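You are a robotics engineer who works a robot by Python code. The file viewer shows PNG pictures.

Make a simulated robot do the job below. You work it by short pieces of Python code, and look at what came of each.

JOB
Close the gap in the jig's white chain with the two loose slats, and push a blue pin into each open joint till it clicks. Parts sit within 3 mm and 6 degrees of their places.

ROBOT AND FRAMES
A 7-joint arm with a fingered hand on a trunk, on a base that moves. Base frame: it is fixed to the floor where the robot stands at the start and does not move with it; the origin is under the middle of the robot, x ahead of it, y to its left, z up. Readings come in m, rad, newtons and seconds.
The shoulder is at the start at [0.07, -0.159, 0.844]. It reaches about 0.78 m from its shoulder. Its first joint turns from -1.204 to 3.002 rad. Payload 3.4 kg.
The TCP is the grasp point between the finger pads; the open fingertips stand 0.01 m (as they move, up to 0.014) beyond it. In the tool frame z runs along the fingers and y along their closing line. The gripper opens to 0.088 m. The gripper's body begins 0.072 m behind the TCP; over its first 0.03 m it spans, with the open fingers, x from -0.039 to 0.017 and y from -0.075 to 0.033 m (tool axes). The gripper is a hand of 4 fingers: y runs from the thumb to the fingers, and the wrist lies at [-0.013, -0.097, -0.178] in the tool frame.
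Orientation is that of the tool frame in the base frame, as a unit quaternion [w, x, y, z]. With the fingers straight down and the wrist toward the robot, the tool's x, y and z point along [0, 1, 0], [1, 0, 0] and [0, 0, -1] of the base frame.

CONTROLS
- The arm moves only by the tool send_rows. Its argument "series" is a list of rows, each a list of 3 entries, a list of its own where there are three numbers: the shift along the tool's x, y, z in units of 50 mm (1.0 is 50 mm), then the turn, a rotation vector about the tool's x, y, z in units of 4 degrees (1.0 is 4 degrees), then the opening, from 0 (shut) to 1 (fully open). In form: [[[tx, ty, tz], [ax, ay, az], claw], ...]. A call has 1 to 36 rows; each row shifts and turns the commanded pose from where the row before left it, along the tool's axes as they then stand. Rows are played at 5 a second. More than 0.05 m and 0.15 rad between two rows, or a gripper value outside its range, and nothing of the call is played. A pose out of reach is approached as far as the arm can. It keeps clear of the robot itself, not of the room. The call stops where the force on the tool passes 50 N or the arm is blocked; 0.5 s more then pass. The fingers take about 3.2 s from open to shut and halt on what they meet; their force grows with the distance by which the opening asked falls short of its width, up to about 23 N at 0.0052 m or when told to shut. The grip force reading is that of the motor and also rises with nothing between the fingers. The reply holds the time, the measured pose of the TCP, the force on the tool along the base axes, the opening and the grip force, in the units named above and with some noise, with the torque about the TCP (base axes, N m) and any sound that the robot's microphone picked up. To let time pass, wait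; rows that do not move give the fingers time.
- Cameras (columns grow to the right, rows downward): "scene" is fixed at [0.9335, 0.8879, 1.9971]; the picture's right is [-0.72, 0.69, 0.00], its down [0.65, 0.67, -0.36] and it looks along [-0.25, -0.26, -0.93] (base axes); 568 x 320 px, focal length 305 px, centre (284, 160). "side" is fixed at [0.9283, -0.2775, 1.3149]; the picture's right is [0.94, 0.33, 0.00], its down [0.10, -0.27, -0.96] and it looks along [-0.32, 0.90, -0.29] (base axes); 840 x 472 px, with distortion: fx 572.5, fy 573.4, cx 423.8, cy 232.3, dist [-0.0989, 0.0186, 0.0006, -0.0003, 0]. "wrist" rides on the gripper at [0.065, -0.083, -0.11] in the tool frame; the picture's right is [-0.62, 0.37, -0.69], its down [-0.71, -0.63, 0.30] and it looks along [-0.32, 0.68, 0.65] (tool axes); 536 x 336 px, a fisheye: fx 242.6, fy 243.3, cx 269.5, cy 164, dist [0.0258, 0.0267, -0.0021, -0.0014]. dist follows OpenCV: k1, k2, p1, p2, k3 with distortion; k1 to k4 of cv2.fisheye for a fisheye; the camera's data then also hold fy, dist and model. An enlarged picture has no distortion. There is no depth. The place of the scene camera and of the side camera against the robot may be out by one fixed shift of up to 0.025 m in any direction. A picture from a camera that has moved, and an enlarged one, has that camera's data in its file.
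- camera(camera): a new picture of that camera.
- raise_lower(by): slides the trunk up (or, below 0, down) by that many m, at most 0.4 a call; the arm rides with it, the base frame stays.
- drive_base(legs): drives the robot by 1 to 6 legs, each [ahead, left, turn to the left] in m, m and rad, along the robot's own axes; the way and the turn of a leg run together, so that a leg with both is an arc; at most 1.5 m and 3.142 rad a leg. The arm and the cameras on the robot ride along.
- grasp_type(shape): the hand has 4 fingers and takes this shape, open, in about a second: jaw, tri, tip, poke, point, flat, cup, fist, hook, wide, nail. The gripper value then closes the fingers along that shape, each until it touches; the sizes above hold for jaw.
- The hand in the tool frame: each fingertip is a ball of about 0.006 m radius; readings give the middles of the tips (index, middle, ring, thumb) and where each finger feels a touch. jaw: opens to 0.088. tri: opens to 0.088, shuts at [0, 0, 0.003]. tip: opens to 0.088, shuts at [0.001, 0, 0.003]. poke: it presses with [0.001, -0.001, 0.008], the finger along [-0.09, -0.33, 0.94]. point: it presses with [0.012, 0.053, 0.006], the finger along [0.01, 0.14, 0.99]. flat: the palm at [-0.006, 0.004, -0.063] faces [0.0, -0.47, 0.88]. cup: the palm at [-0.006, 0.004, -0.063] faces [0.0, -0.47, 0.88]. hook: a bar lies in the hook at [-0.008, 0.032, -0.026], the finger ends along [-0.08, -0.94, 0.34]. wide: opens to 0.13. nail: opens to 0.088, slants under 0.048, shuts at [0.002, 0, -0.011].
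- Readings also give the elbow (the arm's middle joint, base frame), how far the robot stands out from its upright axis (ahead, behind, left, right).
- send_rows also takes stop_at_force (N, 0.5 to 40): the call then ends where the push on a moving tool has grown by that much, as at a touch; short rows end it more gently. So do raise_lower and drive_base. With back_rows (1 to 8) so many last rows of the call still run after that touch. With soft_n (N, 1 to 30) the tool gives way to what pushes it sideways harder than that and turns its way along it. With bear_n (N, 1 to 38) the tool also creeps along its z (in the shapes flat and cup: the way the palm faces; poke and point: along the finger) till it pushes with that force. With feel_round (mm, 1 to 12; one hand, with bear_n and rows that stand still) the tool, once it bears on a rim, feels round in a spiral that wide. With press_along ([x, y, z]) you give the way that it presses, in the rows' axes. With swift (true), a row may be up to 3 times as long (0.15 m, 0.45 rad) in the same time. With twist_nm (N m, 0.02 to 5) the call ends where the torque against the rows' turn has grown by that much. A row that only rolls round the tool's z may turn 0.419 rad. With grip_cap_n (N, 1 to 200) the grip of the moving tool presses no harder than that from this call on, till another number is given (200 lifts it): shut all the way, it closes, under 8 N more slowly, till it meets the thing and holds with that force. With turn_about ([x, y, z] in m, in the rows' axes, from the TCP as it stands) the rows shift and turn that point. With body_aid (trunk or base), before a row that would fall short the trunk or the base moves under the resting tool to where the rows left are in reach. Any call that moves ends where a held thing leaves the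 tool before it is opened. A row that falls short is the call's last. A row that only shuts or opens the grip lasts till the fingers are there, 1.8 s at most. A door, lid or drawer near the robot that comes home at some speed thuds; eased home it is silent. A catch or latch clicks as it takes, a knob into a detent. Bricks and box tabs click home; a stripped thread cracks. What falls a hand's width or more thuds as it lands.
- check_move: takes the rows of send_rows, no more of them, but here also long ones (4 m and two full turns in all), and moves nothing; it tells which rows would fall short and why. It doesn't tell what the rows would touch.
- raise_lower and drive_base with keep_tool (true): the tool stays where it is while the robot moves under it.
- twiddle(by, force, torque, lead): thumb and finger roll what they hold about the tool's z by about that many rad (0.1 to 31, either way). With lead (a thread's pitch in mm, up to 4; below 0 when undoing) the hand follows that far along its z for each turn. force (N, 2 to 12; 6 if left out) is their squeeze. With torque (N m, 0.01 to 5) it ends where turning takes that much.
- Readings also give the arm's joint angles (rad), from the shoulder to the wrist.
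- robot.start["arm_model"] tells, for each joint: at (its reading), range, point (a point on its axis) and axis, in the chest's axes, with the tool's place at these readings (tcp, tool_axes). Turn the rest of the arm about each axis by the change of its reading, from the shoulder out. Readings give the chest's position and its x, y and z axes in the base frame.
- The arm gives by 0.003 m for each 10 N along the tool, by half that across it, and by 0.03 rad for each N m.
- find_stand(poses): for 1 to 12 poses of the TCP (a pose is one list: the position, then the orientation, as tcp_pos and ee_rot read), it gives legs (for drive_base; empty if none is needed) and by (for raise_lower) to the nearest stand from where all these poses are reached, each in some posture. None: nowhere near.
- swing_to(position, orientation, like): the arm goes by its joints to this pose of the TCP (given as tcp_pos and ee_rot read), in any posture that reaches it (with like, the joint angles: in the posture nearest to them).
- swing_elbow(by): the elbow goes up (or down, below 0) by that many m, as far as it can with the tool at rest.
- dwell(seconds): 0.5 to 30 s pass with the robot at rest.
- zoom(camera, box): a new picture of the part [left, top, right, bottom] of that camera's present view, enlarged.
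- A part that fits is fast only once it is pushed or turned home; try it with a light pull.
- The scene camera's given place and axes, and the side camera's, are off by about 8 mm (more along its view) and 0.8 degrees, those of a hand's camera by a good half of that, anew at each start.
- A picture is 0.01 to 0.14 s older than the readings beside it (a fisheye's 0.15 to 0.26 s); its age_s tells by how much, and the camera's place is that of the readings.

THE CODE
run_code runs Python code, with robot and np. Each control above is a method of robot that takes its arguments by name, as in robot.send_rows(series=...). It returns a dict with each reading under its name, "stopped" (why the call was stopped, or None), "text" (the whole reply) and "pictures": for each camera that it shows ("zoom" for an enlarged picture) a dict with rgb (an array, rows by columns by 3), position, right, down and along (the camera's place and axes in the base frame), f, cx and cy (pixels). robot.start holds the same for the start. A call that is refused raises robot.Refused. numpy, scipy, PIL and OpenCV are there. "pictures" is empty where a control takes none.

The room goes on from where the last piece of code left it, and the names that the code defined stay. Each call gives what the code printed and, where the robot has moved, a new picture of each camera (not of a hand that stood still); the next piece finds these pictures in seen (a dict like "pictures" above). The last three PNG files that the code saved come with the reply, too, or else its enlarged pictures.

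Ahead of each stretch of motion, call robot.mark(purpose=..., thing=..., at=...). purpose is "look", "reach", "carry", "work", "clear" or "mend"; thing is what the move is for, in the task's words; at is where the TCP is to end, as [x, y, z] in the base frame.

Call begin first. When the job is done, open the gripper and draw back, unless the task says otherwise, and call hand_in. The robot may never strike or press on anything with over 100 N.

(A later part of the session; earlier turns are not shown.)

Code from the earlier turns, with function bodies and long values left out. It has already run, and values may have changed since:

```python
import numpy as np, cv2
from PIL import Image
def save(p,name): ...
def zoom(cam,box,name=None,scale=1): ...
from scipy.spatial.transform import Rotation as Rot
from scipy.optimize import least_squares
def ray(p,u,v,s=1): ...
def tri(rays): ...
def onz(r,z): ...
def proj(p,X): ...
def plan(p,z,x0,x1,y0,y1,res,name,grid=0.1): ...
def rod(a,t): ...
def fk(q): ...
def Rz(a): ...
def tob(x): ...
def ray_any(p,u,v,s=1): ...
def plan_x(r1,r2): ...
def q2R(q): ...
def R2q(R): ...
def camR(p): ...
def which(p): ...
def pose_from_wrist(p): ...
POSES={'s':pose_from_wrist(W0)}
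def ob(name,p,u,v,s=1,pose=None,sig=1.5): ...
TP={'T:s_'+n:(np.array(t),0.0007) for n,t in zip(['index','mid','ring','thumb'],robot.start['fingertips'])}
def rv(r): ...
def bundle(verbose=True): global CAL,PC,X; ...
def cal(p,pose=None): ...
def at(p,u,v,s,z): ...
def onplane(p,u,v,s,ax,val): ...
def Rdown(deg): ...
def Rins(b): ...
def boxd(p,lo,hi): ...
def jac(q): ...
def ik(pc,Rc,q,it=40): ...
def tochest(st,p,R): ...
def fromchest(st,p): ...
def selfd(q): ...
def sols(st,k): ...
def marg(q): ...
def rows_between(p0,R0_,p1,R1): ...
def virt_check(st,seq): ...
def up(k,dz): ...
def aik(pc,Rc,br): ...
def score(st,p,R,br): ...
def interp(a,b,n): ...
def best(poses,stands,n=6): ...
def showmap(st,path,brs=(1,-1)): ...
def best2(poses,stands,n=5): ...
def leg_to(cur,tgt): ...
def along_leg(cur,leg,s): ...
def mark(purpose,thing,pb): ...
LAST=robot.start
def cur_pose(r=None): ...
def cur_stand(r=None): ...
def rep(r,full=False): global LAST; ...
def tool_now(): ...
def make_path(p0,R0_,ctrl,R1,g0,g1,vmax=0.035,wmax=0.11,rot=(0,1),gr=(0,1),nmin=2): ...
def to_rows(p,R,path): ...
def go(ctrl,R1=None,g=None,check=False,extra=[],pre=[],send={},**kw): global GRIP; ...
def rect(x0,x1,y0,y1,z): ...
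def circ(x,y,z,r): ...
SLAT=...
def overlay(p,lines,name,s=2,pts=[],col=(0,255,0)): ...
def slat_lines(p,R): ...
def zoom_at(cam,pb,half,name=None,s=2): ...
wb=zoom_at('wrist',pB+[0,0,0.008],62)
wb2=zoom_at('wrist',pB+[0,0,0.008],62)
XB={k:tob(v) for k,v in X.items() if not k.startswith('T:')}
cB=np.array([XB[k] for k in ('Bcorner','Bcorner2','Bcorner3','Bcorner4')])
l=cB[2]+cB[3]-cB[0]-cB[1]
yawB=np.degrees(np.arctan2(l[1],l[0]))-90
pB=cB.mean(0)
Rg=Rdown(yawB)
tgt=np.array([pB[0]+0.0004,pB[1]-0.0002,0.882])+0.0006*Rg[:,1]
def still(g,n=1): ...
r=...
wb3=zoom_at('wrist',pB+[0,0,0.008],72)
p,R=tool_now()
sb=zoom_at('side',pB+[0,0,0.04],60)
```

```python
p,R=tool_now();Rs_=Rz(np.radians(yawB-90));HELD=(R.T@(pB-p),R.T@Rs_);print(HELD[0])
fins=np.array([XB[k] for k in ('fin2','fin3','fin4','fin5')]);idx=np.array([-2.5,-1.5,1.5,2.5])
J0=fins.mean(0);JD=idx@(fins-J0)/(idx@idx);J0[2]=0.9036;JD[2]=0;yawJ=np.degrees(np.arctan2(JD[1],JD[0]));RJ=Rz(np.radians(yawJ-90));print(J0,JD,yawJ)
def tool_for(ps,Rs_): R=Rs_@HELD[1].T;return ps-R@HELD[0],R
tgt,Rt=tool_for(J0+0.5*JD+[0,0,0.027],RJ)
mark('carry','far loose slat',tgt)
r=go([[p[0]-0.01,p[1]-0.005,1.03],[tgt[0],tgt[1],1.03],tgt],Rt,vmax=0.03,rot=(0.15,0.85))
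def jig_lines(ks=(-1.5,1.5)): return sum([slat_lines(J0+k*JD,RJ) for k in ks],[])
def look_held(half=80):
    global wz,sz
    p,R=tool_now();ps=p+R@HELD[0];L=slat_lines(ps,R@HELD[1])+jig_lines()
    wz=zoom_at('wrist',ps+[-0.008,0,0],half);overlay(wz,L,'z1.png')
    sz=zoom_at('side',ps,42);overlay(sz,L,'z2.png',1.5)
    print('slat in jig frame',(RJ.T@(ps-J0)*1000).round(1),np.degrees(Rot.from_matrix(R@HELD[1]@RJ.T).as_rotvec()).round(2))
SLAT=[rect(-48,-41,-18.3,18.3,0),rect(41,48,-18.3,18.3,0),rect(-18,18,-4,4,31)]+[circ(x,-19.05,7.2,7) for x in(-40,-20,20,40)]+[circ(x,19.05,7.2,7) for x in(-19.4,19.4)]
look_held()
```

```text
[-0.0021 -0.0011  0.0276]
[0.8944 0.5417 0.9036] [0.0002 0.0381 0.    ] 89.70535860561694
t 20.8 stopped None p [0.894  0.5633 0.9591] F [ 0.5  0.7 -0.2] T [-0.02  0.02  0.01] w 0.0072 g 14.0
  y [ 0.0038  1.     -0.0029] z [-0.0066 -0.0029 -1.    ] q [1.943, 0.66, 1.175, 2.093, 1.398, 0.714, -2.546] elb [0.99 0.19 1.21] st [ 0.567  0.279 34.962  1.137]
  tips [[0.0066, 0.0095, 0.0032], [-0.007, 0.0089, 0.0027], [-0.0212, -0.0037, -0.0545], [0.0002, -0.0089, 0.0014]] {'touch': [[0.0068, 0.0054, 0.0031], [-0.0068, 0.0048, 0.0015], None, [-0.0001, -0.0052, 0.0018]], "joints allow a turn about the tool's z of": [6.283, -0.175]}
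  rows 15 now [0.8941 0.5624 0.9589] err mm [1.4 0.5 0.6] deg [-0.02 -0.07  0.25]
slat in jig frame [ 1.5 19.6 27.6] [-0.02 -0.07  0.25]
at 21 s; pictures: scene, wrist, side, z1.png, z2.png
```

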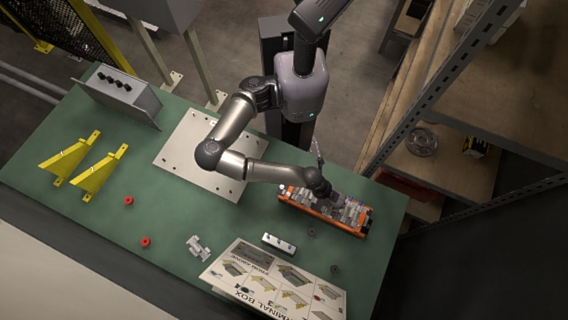

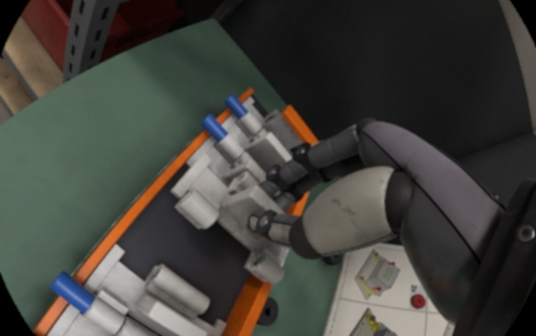

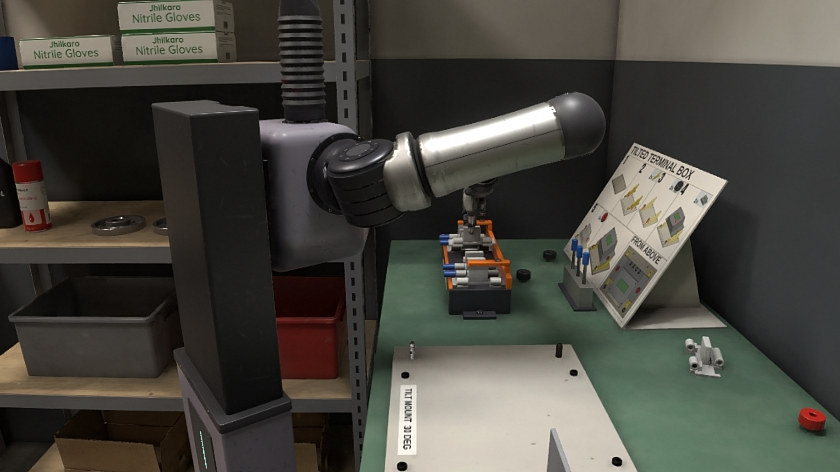

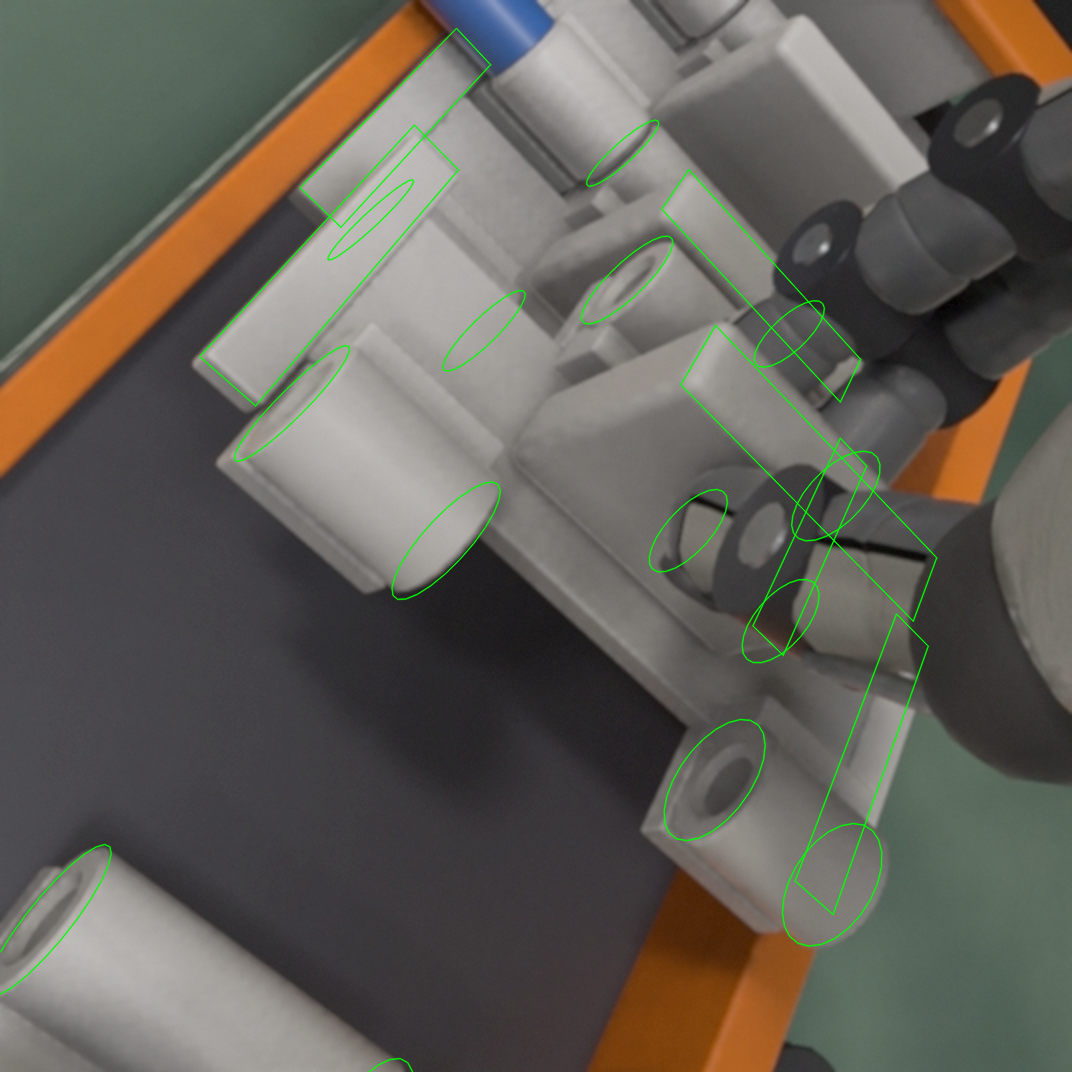

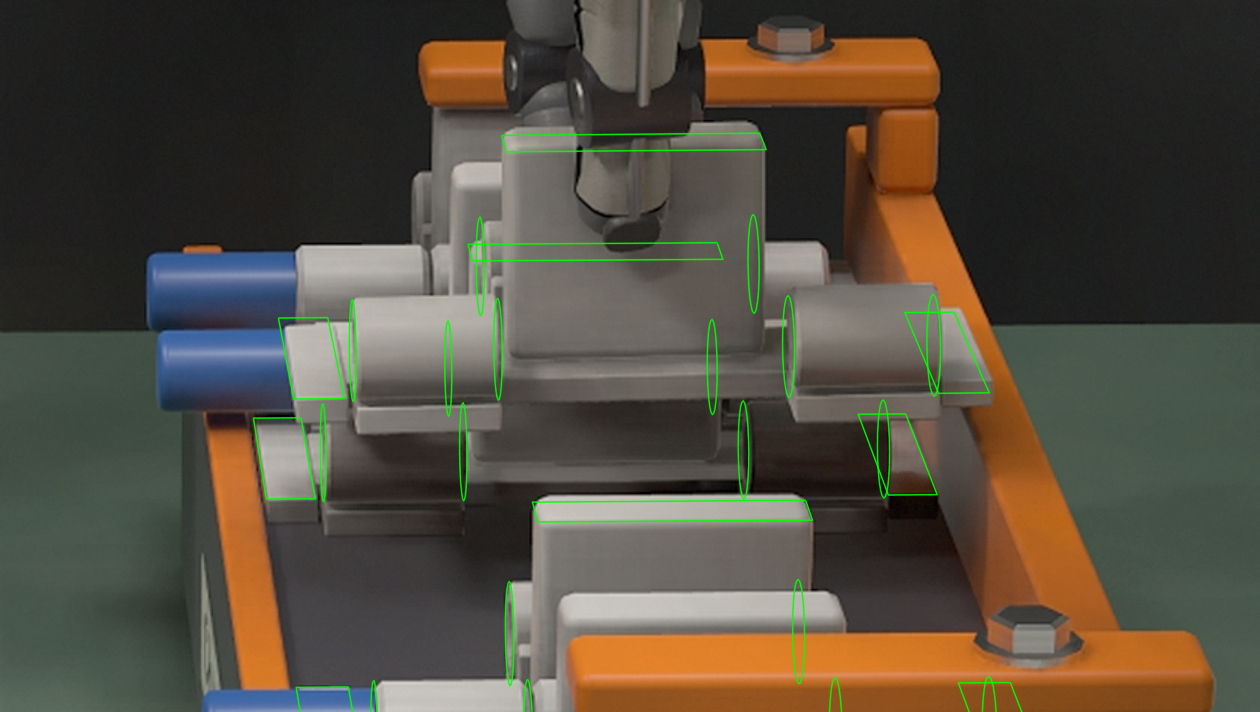

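```python
def fit_pose(obs,p0,R0_,verbose=True):
    cs={id(o[0]):cal(o[0]) for o in obs}
    def res(x):
        R=rv(x[3:6])@R0_;p=p0+x[:3]
        return np.concatenate([proj(cs[id(z)],p+R@np.array(m)/1000)[0]*s-uv for z,s,m,uv in obs])
    s=least_squares(res,np.zeros(6),x_scale=0.001,loss='soft_l1',f_scale=2)
    if verbose: print(res(s.x).reshape(-1,2).round(1).tolist())
    return p0+s.x[:3],rv(s.x[3:6])@R0_
def injig(ps,Rs_): print('in jig frame',(RJ.T@(ps-J0)*1000).round(2),np.degrees(Rot.from_matrix(RJ.T@Rs_).as_rotvec()).round(2))
p,R=tool_now()
for ty in (-25,-25.5,-26):
    o=[(sz,1.5,(-48,18.3,0),(284,325)),(sz,1.5,(-48,-18.3,0),(295,398)),(sz,1.5,(48,-18.3,0),(991,378)),(sz,1.5,(48,18.3,0),(958,309)),
    (sz,1.5,(-40,ty,-4),(356,432)),(sz,1.5,(-20,ty,-4),(501,428)),(sz,1.5,(20,ty,-4),(795,421)),(sz,1.5,(40,ty,-4),(940,417)),
    (wz,2,(-48,-18.3,0),(206,352)),(wz,2,(-48,18.3,0),(425,133)),(wz,2,(-40,ty,-4),(217,463)),(wz,2,(-20,ty,-4),(366,593)),(wz,2,(20,ty,-4),(641,829)),(wz,2,(40,ty,-4),(762,933))]
    ps,Rs_=fit_pose(o,p+R@HELD[0],R@HELD[1]);injig(ps,Rs_)
overlay(wz,[],'z1.png');overlay(sz,[],'z2.png',1.5)
wz2=zoom_at('wrist',J0+[-0.03,-0.052,0.003],62);overlay(wz2,jig_lines(),'z3.png')
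```

```text
[[-0.3, 1.0], [0.3, -4.1], [0.5, -2.5], [1.6, -0.8], [0.3, 1.3], [1.0, 1.4], [-1.6, 0.8], [-0.8, 0.9], [8.5, -5.8], [-5.2, -5.5], [-1.4, 0.9], [3.3, 3.1], [-0.3, 0.4], [-0.8, -0.0]]
in jig frame [ 2.04 20.53 27.95] [-3.01 -1.36 -0.55]
[[-0.3, 1.2], [0.3, -4.8], [0.2, -3.3], [1.3, -0.7], [0.4, 1.4], [1.1, 1.5], [-1.5, 0.8], [-0.7, 1.0], [11.9, -9.3], [-3.4, -7.4], [-1.4, 1.0], [3.3, 3.1], [-0.3, 0.5], [-0.8, 0.1]]
in jig frame [ 2.06 21.04 27.83] [-3.2  -1.37 -0.55]
[[-0.4, 1.5], [0.2, -5.5], [-0.2, -4.1], [0.9, -0.5], [0.4, 1.5], [1.1, 1.6], [-1.4, 0.8], [-0.6, 0.9], [15.2, -12.7], [-1.8, -9.2], [-1.4, 1.2], [3.3, 3.3], [-0.2, 0.6], [-0.7, 0.1]]
in jig frame [ 2.08 21.55 27.7 ] [-3.41 -1.38 -0.55]
at 21 s; pictures: z1.png, z2.png, z3.png
```

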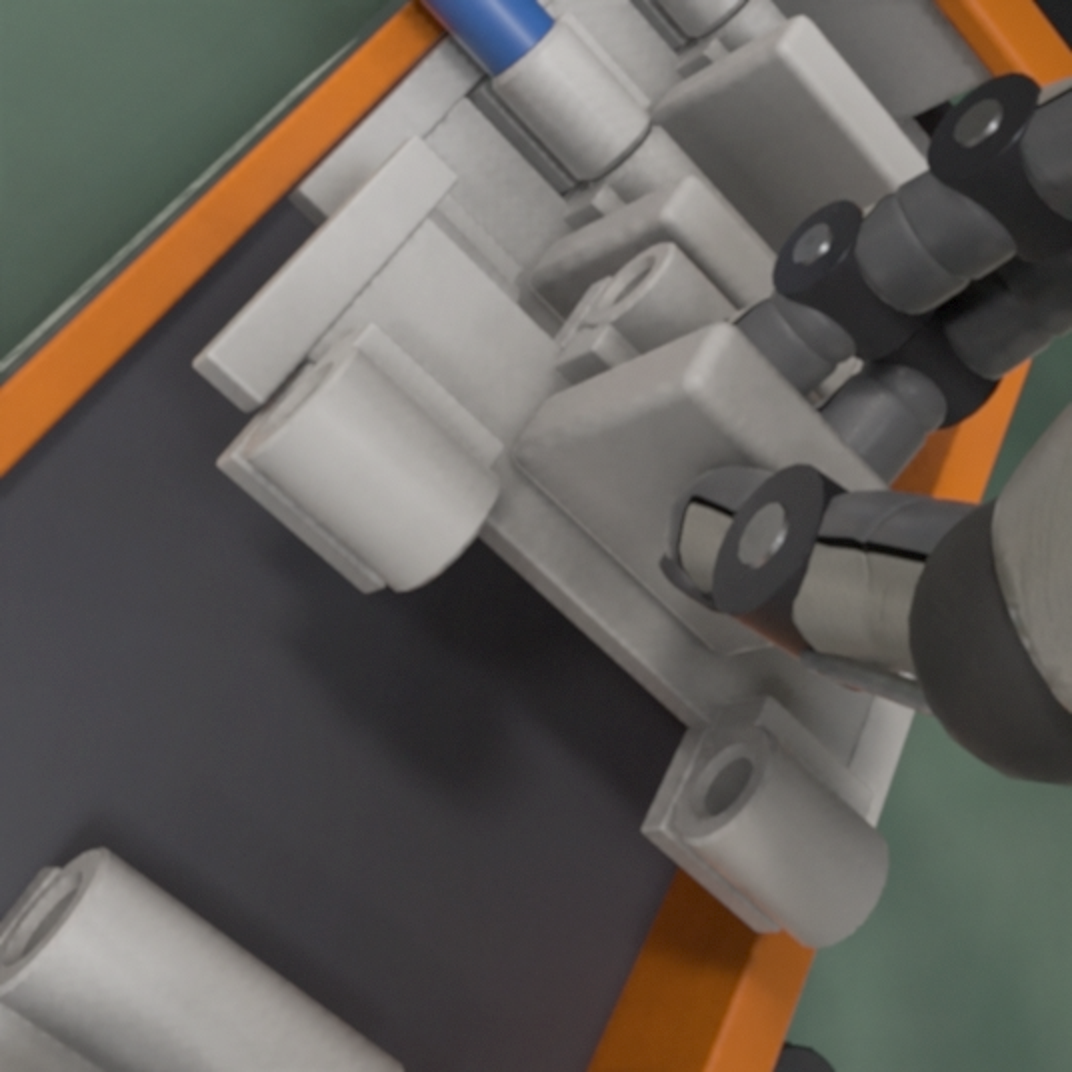

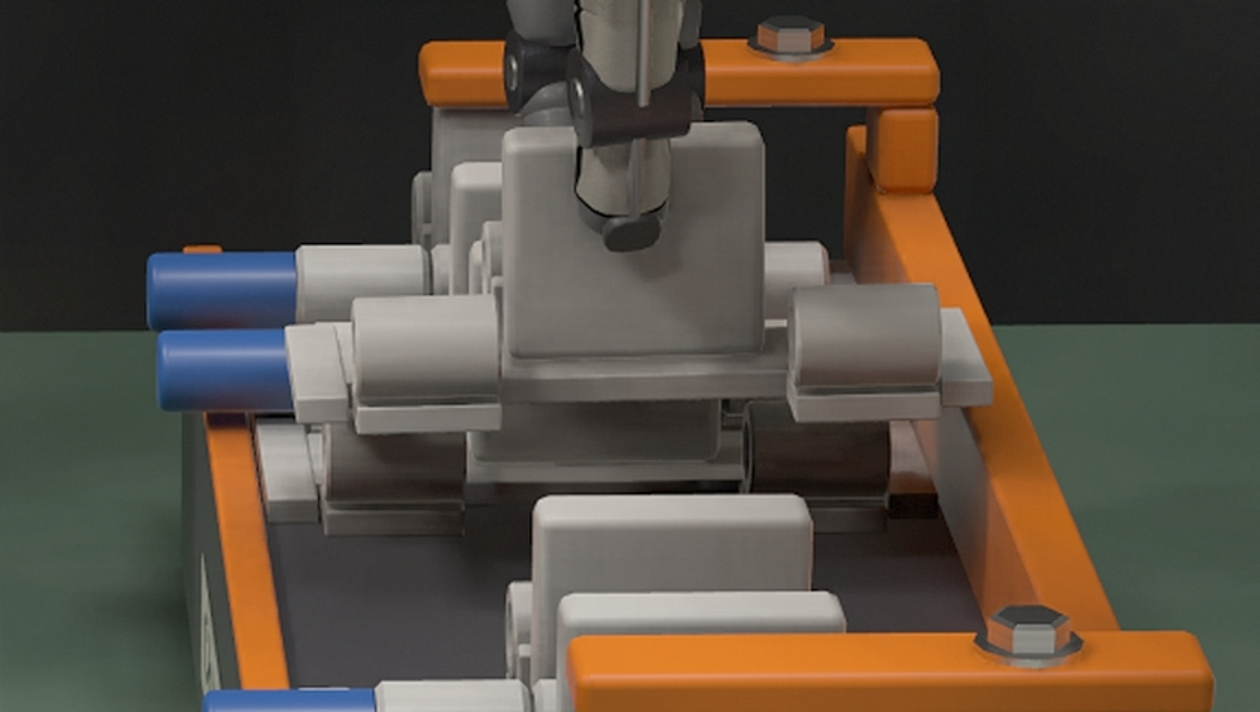

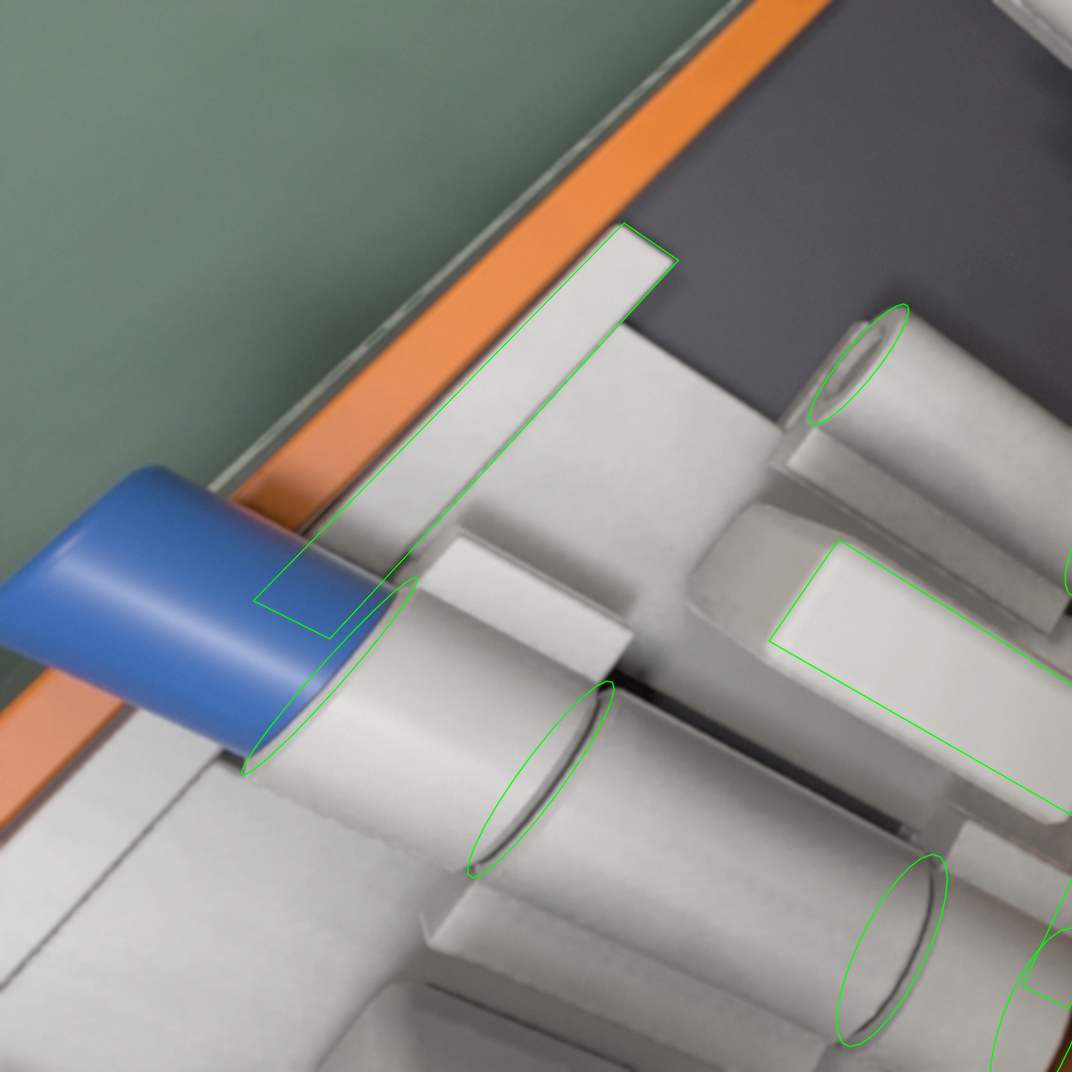

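```python
for ty in (-23.5,-24,-24.5):
    o=[(sz,1.5,(-48,18.3,0),(285,326)),(sz,1.5,(-48,-18.3,0),(296,396)),(sz,1.5,(48,-18.3,0),(992,375)),(sz,1.5,(48,18.3,0),(960,308)),
    (sz,1.5,(-40,ty,-4),(356,432)),(sz,1.5,(-20,ty,-4),(501,428)),(sz,1.5,(20,ty,-4),(795,421)),(sz,1.5,(40,ty,-4),(940,417)),
    (wz,2,(-48,-18.3,0),(207,349)),(wz,2,(-48,-18.3,-4),(192,363)),(wz,2,(-48,18.3,0),(417,136)),(wz,2,(-41,18.3,0),(458,177)),(wz,2,(-40,ty,-4),(217,463)),(wz,2,(-20,ty,-4),(366,593)),(wz,2,(20,ty,-4),(641,829)),(wz,2,(40,ty,-4),(762,933))]
    ps,Rs_=fit_pose(o,p+R@HELD[0],R@HELD[1]);injig(ps,Rs_)
    for m,uv in [((-40,ty,-4),(326,535)),((-20,ty,-4),(464,534)),((40,ty,-4),(887,530)),((-48,-18.3,0),(269,499)),((48,-18.3,0),(938,494))]:
        print('   slat4',(proj(cal(sz),J0+1.5*JD+RJ@np.array(m)/1000)[0]*1.5-uv).round(1),end='')
    print(proj(cal(wz),J0+1.5*JD+RJ@np.array([-48,-18.3,0])/1000)*2)
    if ty==-24: keep=(ps,Rs_)
```

```text
[[0.0, 0.8], [-0.9, -0.3], [0.5, 1.6], [2.0, 0.2], [-0.6, 0.3], [0.1, 0.3], [-2.3, -0.7], [-1.5, -0.7], [-0.2, 4.3], [-2.8, 2.5], [-0.5, -2.7], [2.3, 0.6], [0.6, -2.9], [4.5, 0.1], [0.3, -0.5], [-0.2, 0.3]]
in jig frame [ 2.06 19.18 28.25] [-2.8  -1.53 -0.89]
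   slat4 [-1.9  2.1]   slat4 [0.3 2.2]   slat4 [-2.2  3.4]   slat4 [-2.7  0.1]   slat4 [-0.8  0.7][[300.1496 187.746 ]]
[[-0.6, 1.7], [-0.9, -0.5], [0.1, 0.7], [1.0, 0.4], [-0.3, 0.9], [0.4, 0.7], [-2.1, -0.5], [-1.3, -0.7], [1.7, 2.4], [-1.0, 0.7], [-0.5, -4.0], [2.3, -0.8], [-0.7, -1.1], [3.7, 1.5], [0.2, 0.1], [-0.1, 0.4]]
in jig frame [ 2.03 19.59 28.12] [-3.04 -1.54 -0.75]
   slat4 [-1.7  3.3]   slat4 [0.6 3.4]   slat4 [-1.7  4.6]   slat4 [-2.7  0.1]   slat4 [-0.8  0.7][[300.1496 187.746 ]]
[[-1.2, 2.6], [-0.8, -0.5], [-0.3, -0.1], [0.0, 0.7], [-0.0, 1.6], [0.7, 1.3], [-1.8, -0.3], [-1.0, -0.6], [3.4, 0.7], [0.6, -0.8], [-0.7, -5.2], [2.2, -2.1], [-2.1, 1.0], [2.9, 3.1], [0.1, 0.8], [0.0, 0.6]]
in jig frame [ 2.01 19.99 27.97] [-3.25 -1.56 -0.6 ]
   slat4 [-1.5  4.5]   slat4 [0.8 4.5]   slat4 [-1.3  5.8]   slat4 [-2.7  0.1]   slat4 [-0.8  0.7][[300.1496 187.746 ]]
at 21 s; pictures: none, as the robot has not moved
```

```python
ps=J0+RJ@np.array([2.05,19.3,28.2])/1000;Rs_=RJ@rv(np.radians([-2.85,-1.5,-0.8]))
p,R=tool_now();HELD=(R.T@(ps-p),R.T@Rs_)
J0=J0+[0.00015,0,0.0001]
tgt,Rt=tool_for(J0+0.5*JD+[0,0,0.0215],RJ)
mark('carry','far loose slat',tool_for(J0+0.5*JD,RJ)[0])
r=go([tgt],Rt,vmax=0.006)
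look_held()
```

```text
t 21.7 stopped None p [0.8929 0.559  0.9524] F [ 0.2  0.2 -0.5] T [-0.03 -0.04 -0.02] w 0.0072 g 14.5
  y [-0.0056  0.9988  0.0489] z [-0.034   0.0487 -0.9982] q [1.913, 0.705, 1.162, 2.122, 1.34, 0.649, -2.532] elb [0.99 0.18 1.2 ] st [ 0.567  0.279 34.962  1.137]
  tips [[0.0066, 0.0095, 0.0032], [-0.007, 0.0089, 0.0027], [-0.0212, -0.0037, -0.0545], [0.0002, -0.0089, 0.0014]] {'touch': [[0.0068, 0.0052, 0.0028], [-0.0069, 0.0053, 0.0014], None, [-0.0006, -0.0051, 0.0023]], "joints allow a turn about the tool's z of": [5.934, -0.175]}
  rows 2 now [0.8931 0.5592 0.9519] err mm [ 0.2 -1.6 -0.5] deg [ 0.13 -0.14 -0.12]
slat in jig frame [ 0.3 17.6 21. ] [ 0.13 -0.14 -0.12]
at 22 s; pictures: scene, wrist, side, z1.png, z2.png
```

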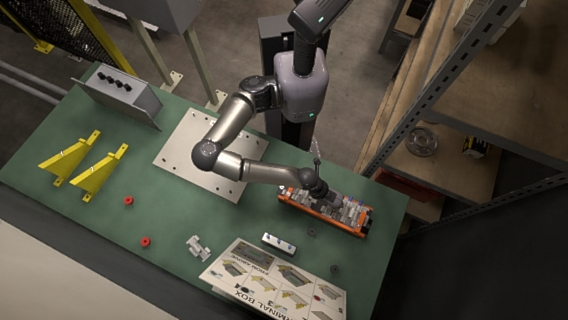

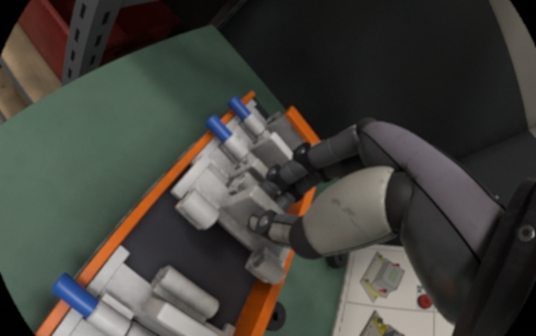

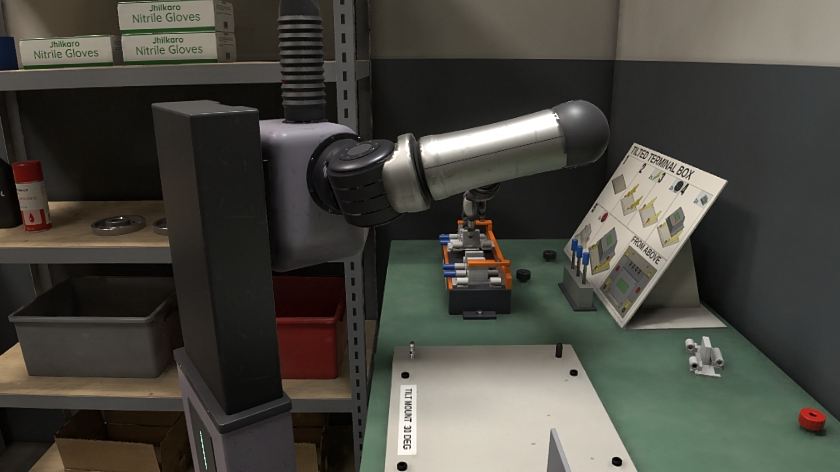

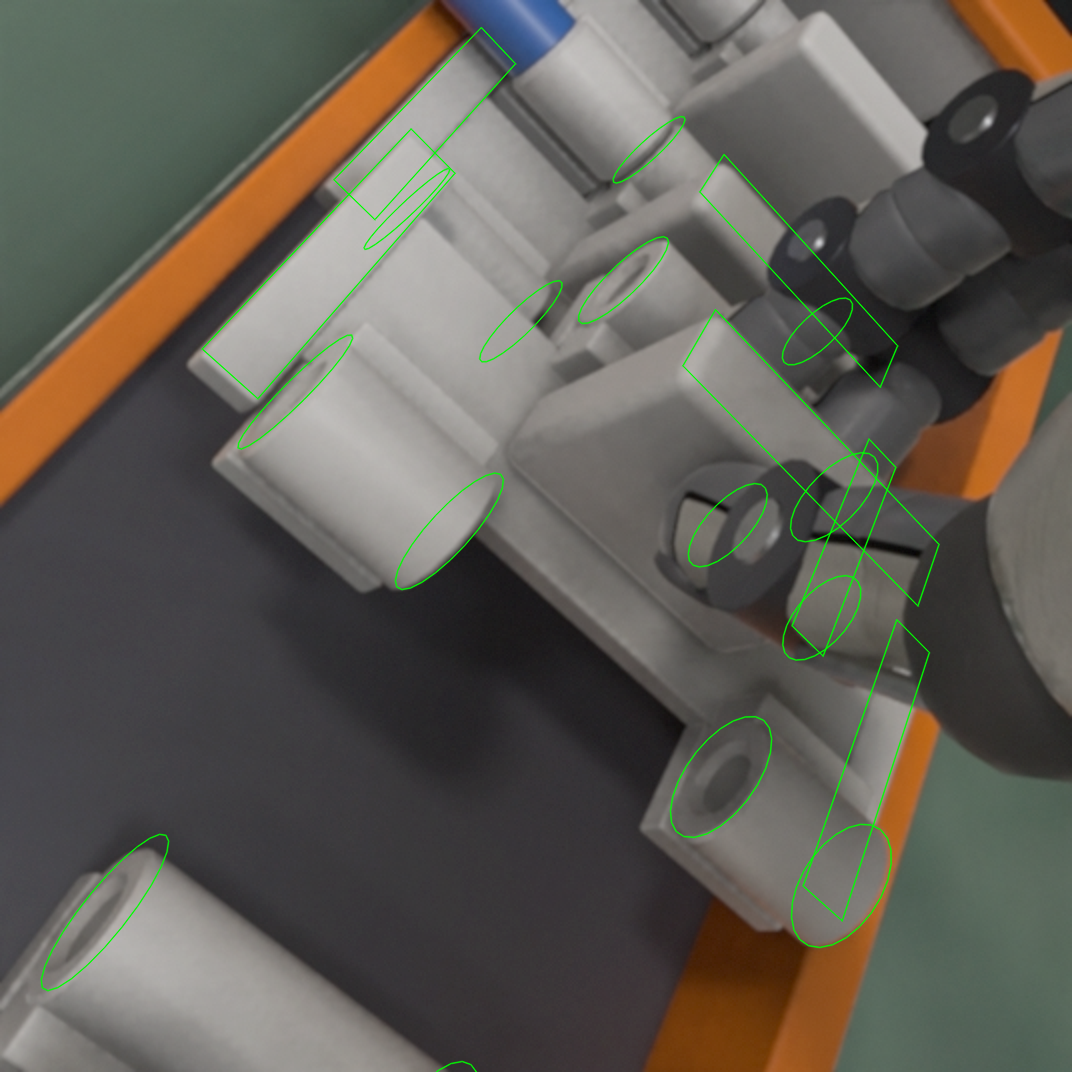

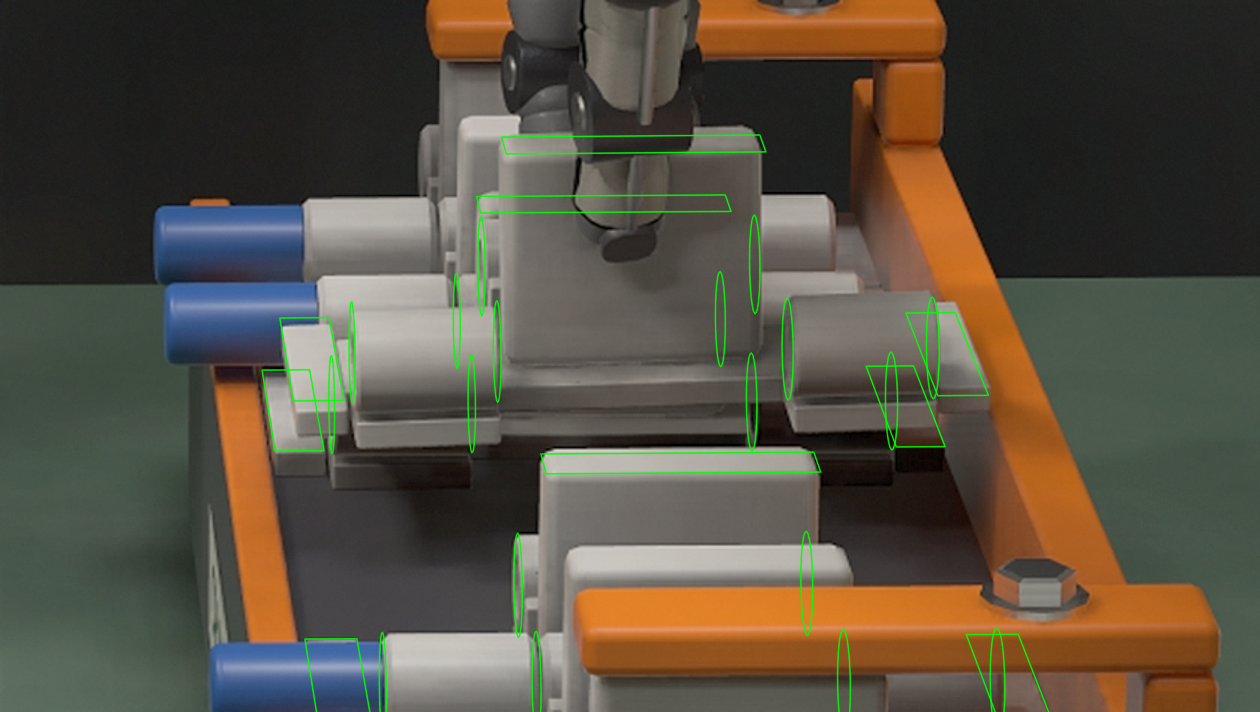

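```python
wfull=robot.camera(camera='wrist')['pictures']['wrist'];print(wfull['age_s'])
for n in XB:
    u=proj(cal(wfull),XB[n])[0]
    if 0<u[0]<536 and 0<u[1]<336: print(n,u)
w1=zoom_at('wrist',XB['s6c'],40);overlay(w1,jig_lines((1.5,2.5,3.5)),'z1.png',pts=[XB['s6c'],XB['railend']])
w2=zoom_at('wrist',XB['nut1']+[0,0.01,0.01],40);overlay(w2,[],'z2.png',pts=[XB['nut1']])
p,R=tool_now();ps=p+R@HELD[0]
s3=zoom_at('side',ps+[0,0,0.03],62);overlay(s3,[],'z3.png',1.5,pts=list(p+np.array(LAST['fingertips'])@R.T))
```

```text
0.166
Bcorner [330.7985 222.7624]
Bcorner2 [339.348  214.5454]
Bcorner3 [317.2119 162.8781]
Bcorner4 [306.8654 167.1678]
boltfar [328.2813 149.3853]
fin3 [193.5592 326.5185]
fin4 [272.2523 176.7288]
fin5 [286.9834 148.7041]
finB [340.5039 185.853 ]
nut1 [277.6155 315.6092]
nut2 [341.6601 257.2337]
railend [252.3942  90.6883]
s4c [193.1446 161.366 ]
s6c [252.8215  99.4346]
at 22 s; pictures: z1.png, z2.png, z3.png
```

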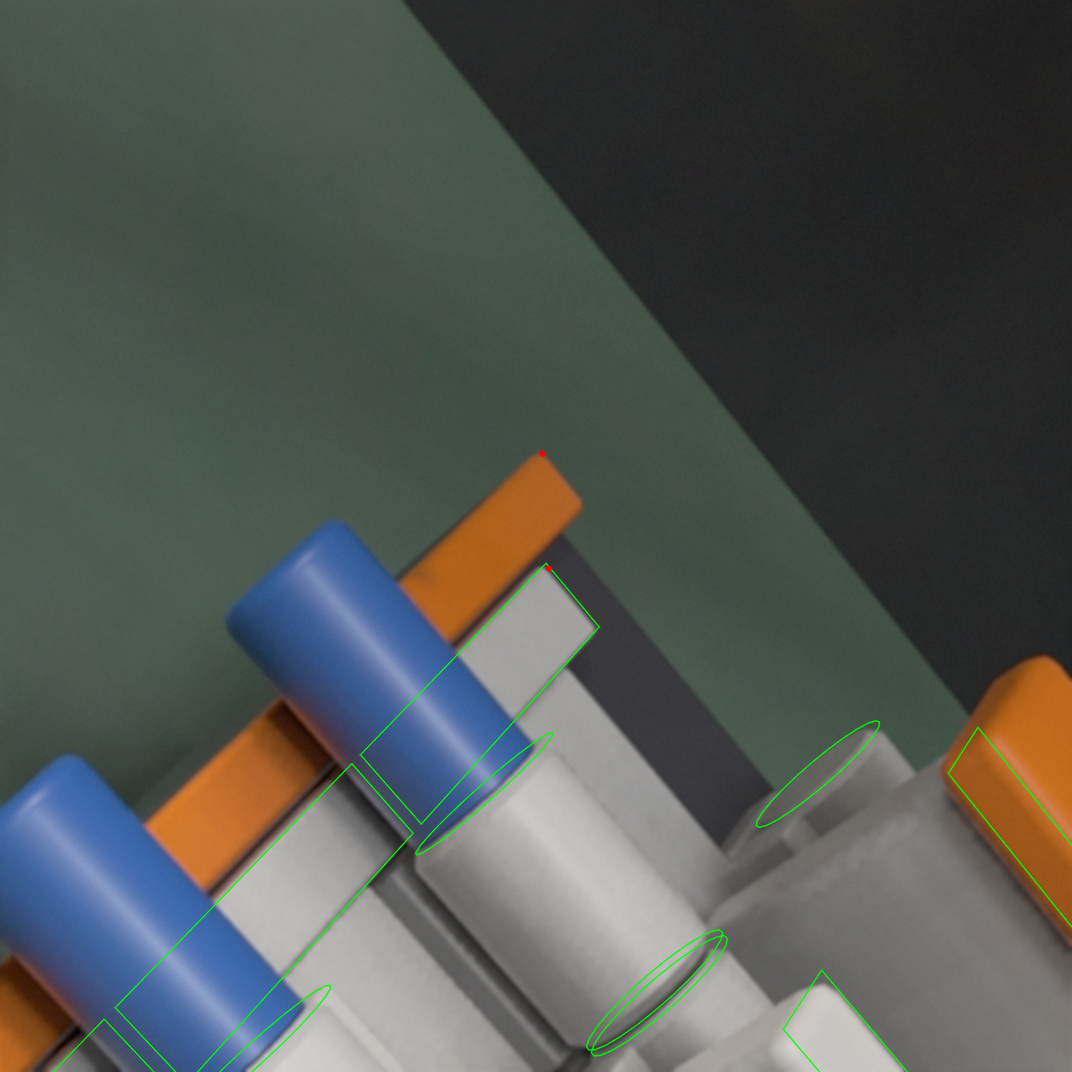

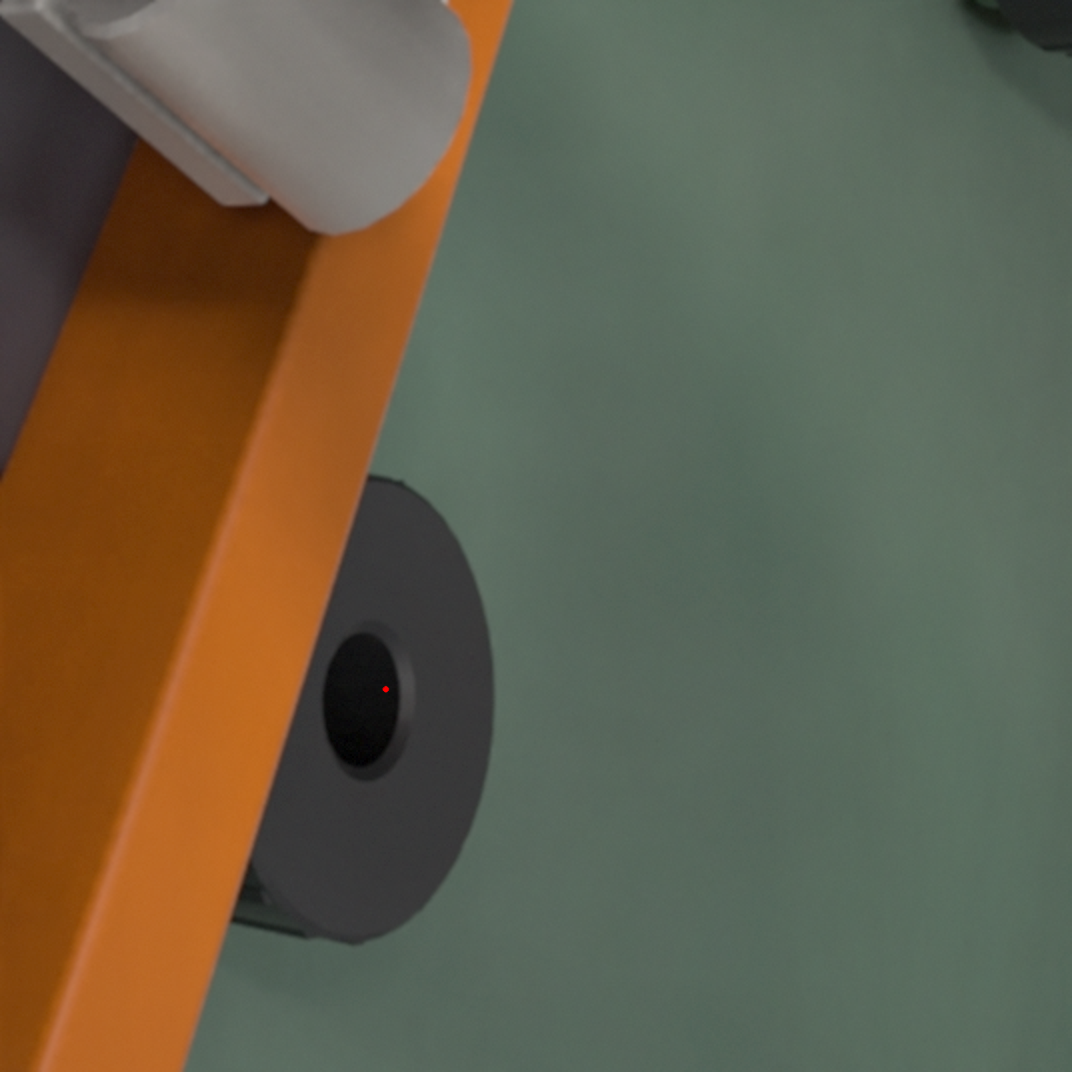

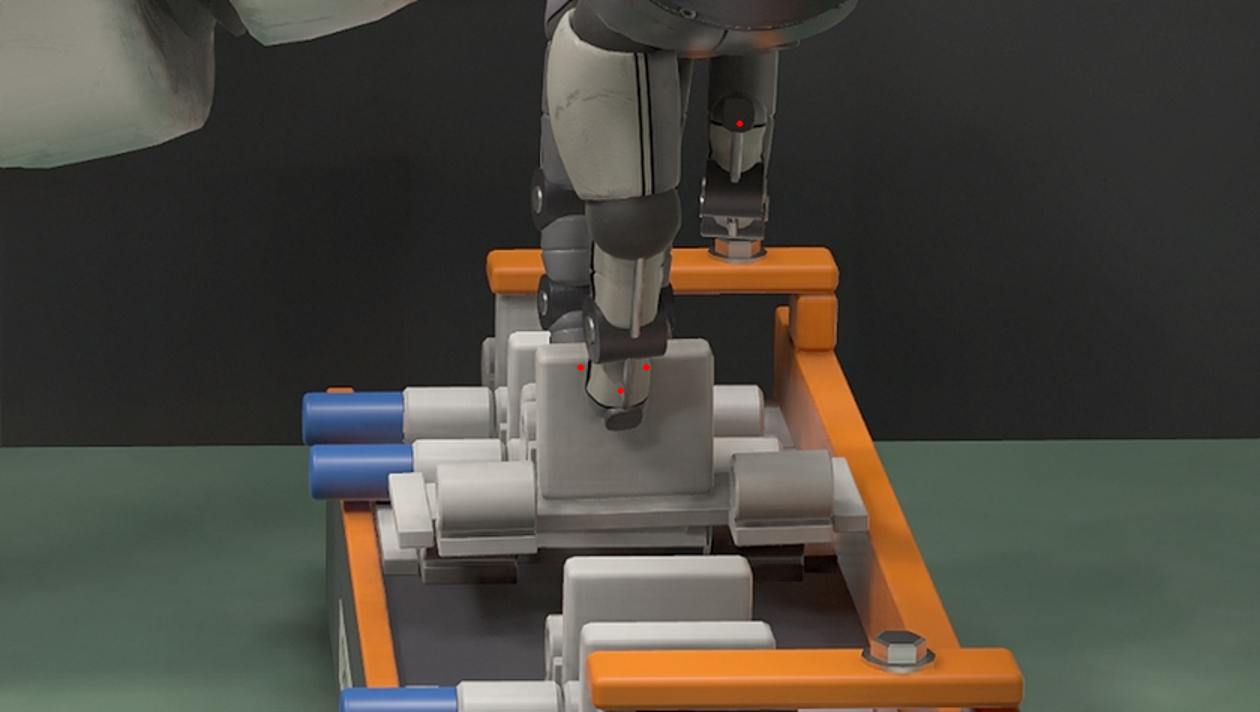

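```python
def jl(a,b): return np.array([a,b])/1000@RJ.T+J0
s4=zoom_at('side',ps+[0.02,0,0],36);overlay(s4,[jl((49,-160,17.4),(49,160,17.4)),jl((49,-160,-4),(49,160,-4)),jl((57.5,-160,17.4),(57.5,160,17.4))],'z1.png',1.5)
s5=zoom_at('side',ps,36);overlay(s5,[],'z2.png',1.5)
overlay(wz,[jl((49,-160,17.4),(49,160,17.4)),jl((49,-60,-4),(49,160,-4))],'z3.png')
```

```text
at 22 s; pictures: z1.png, z2.png, z3.png
```

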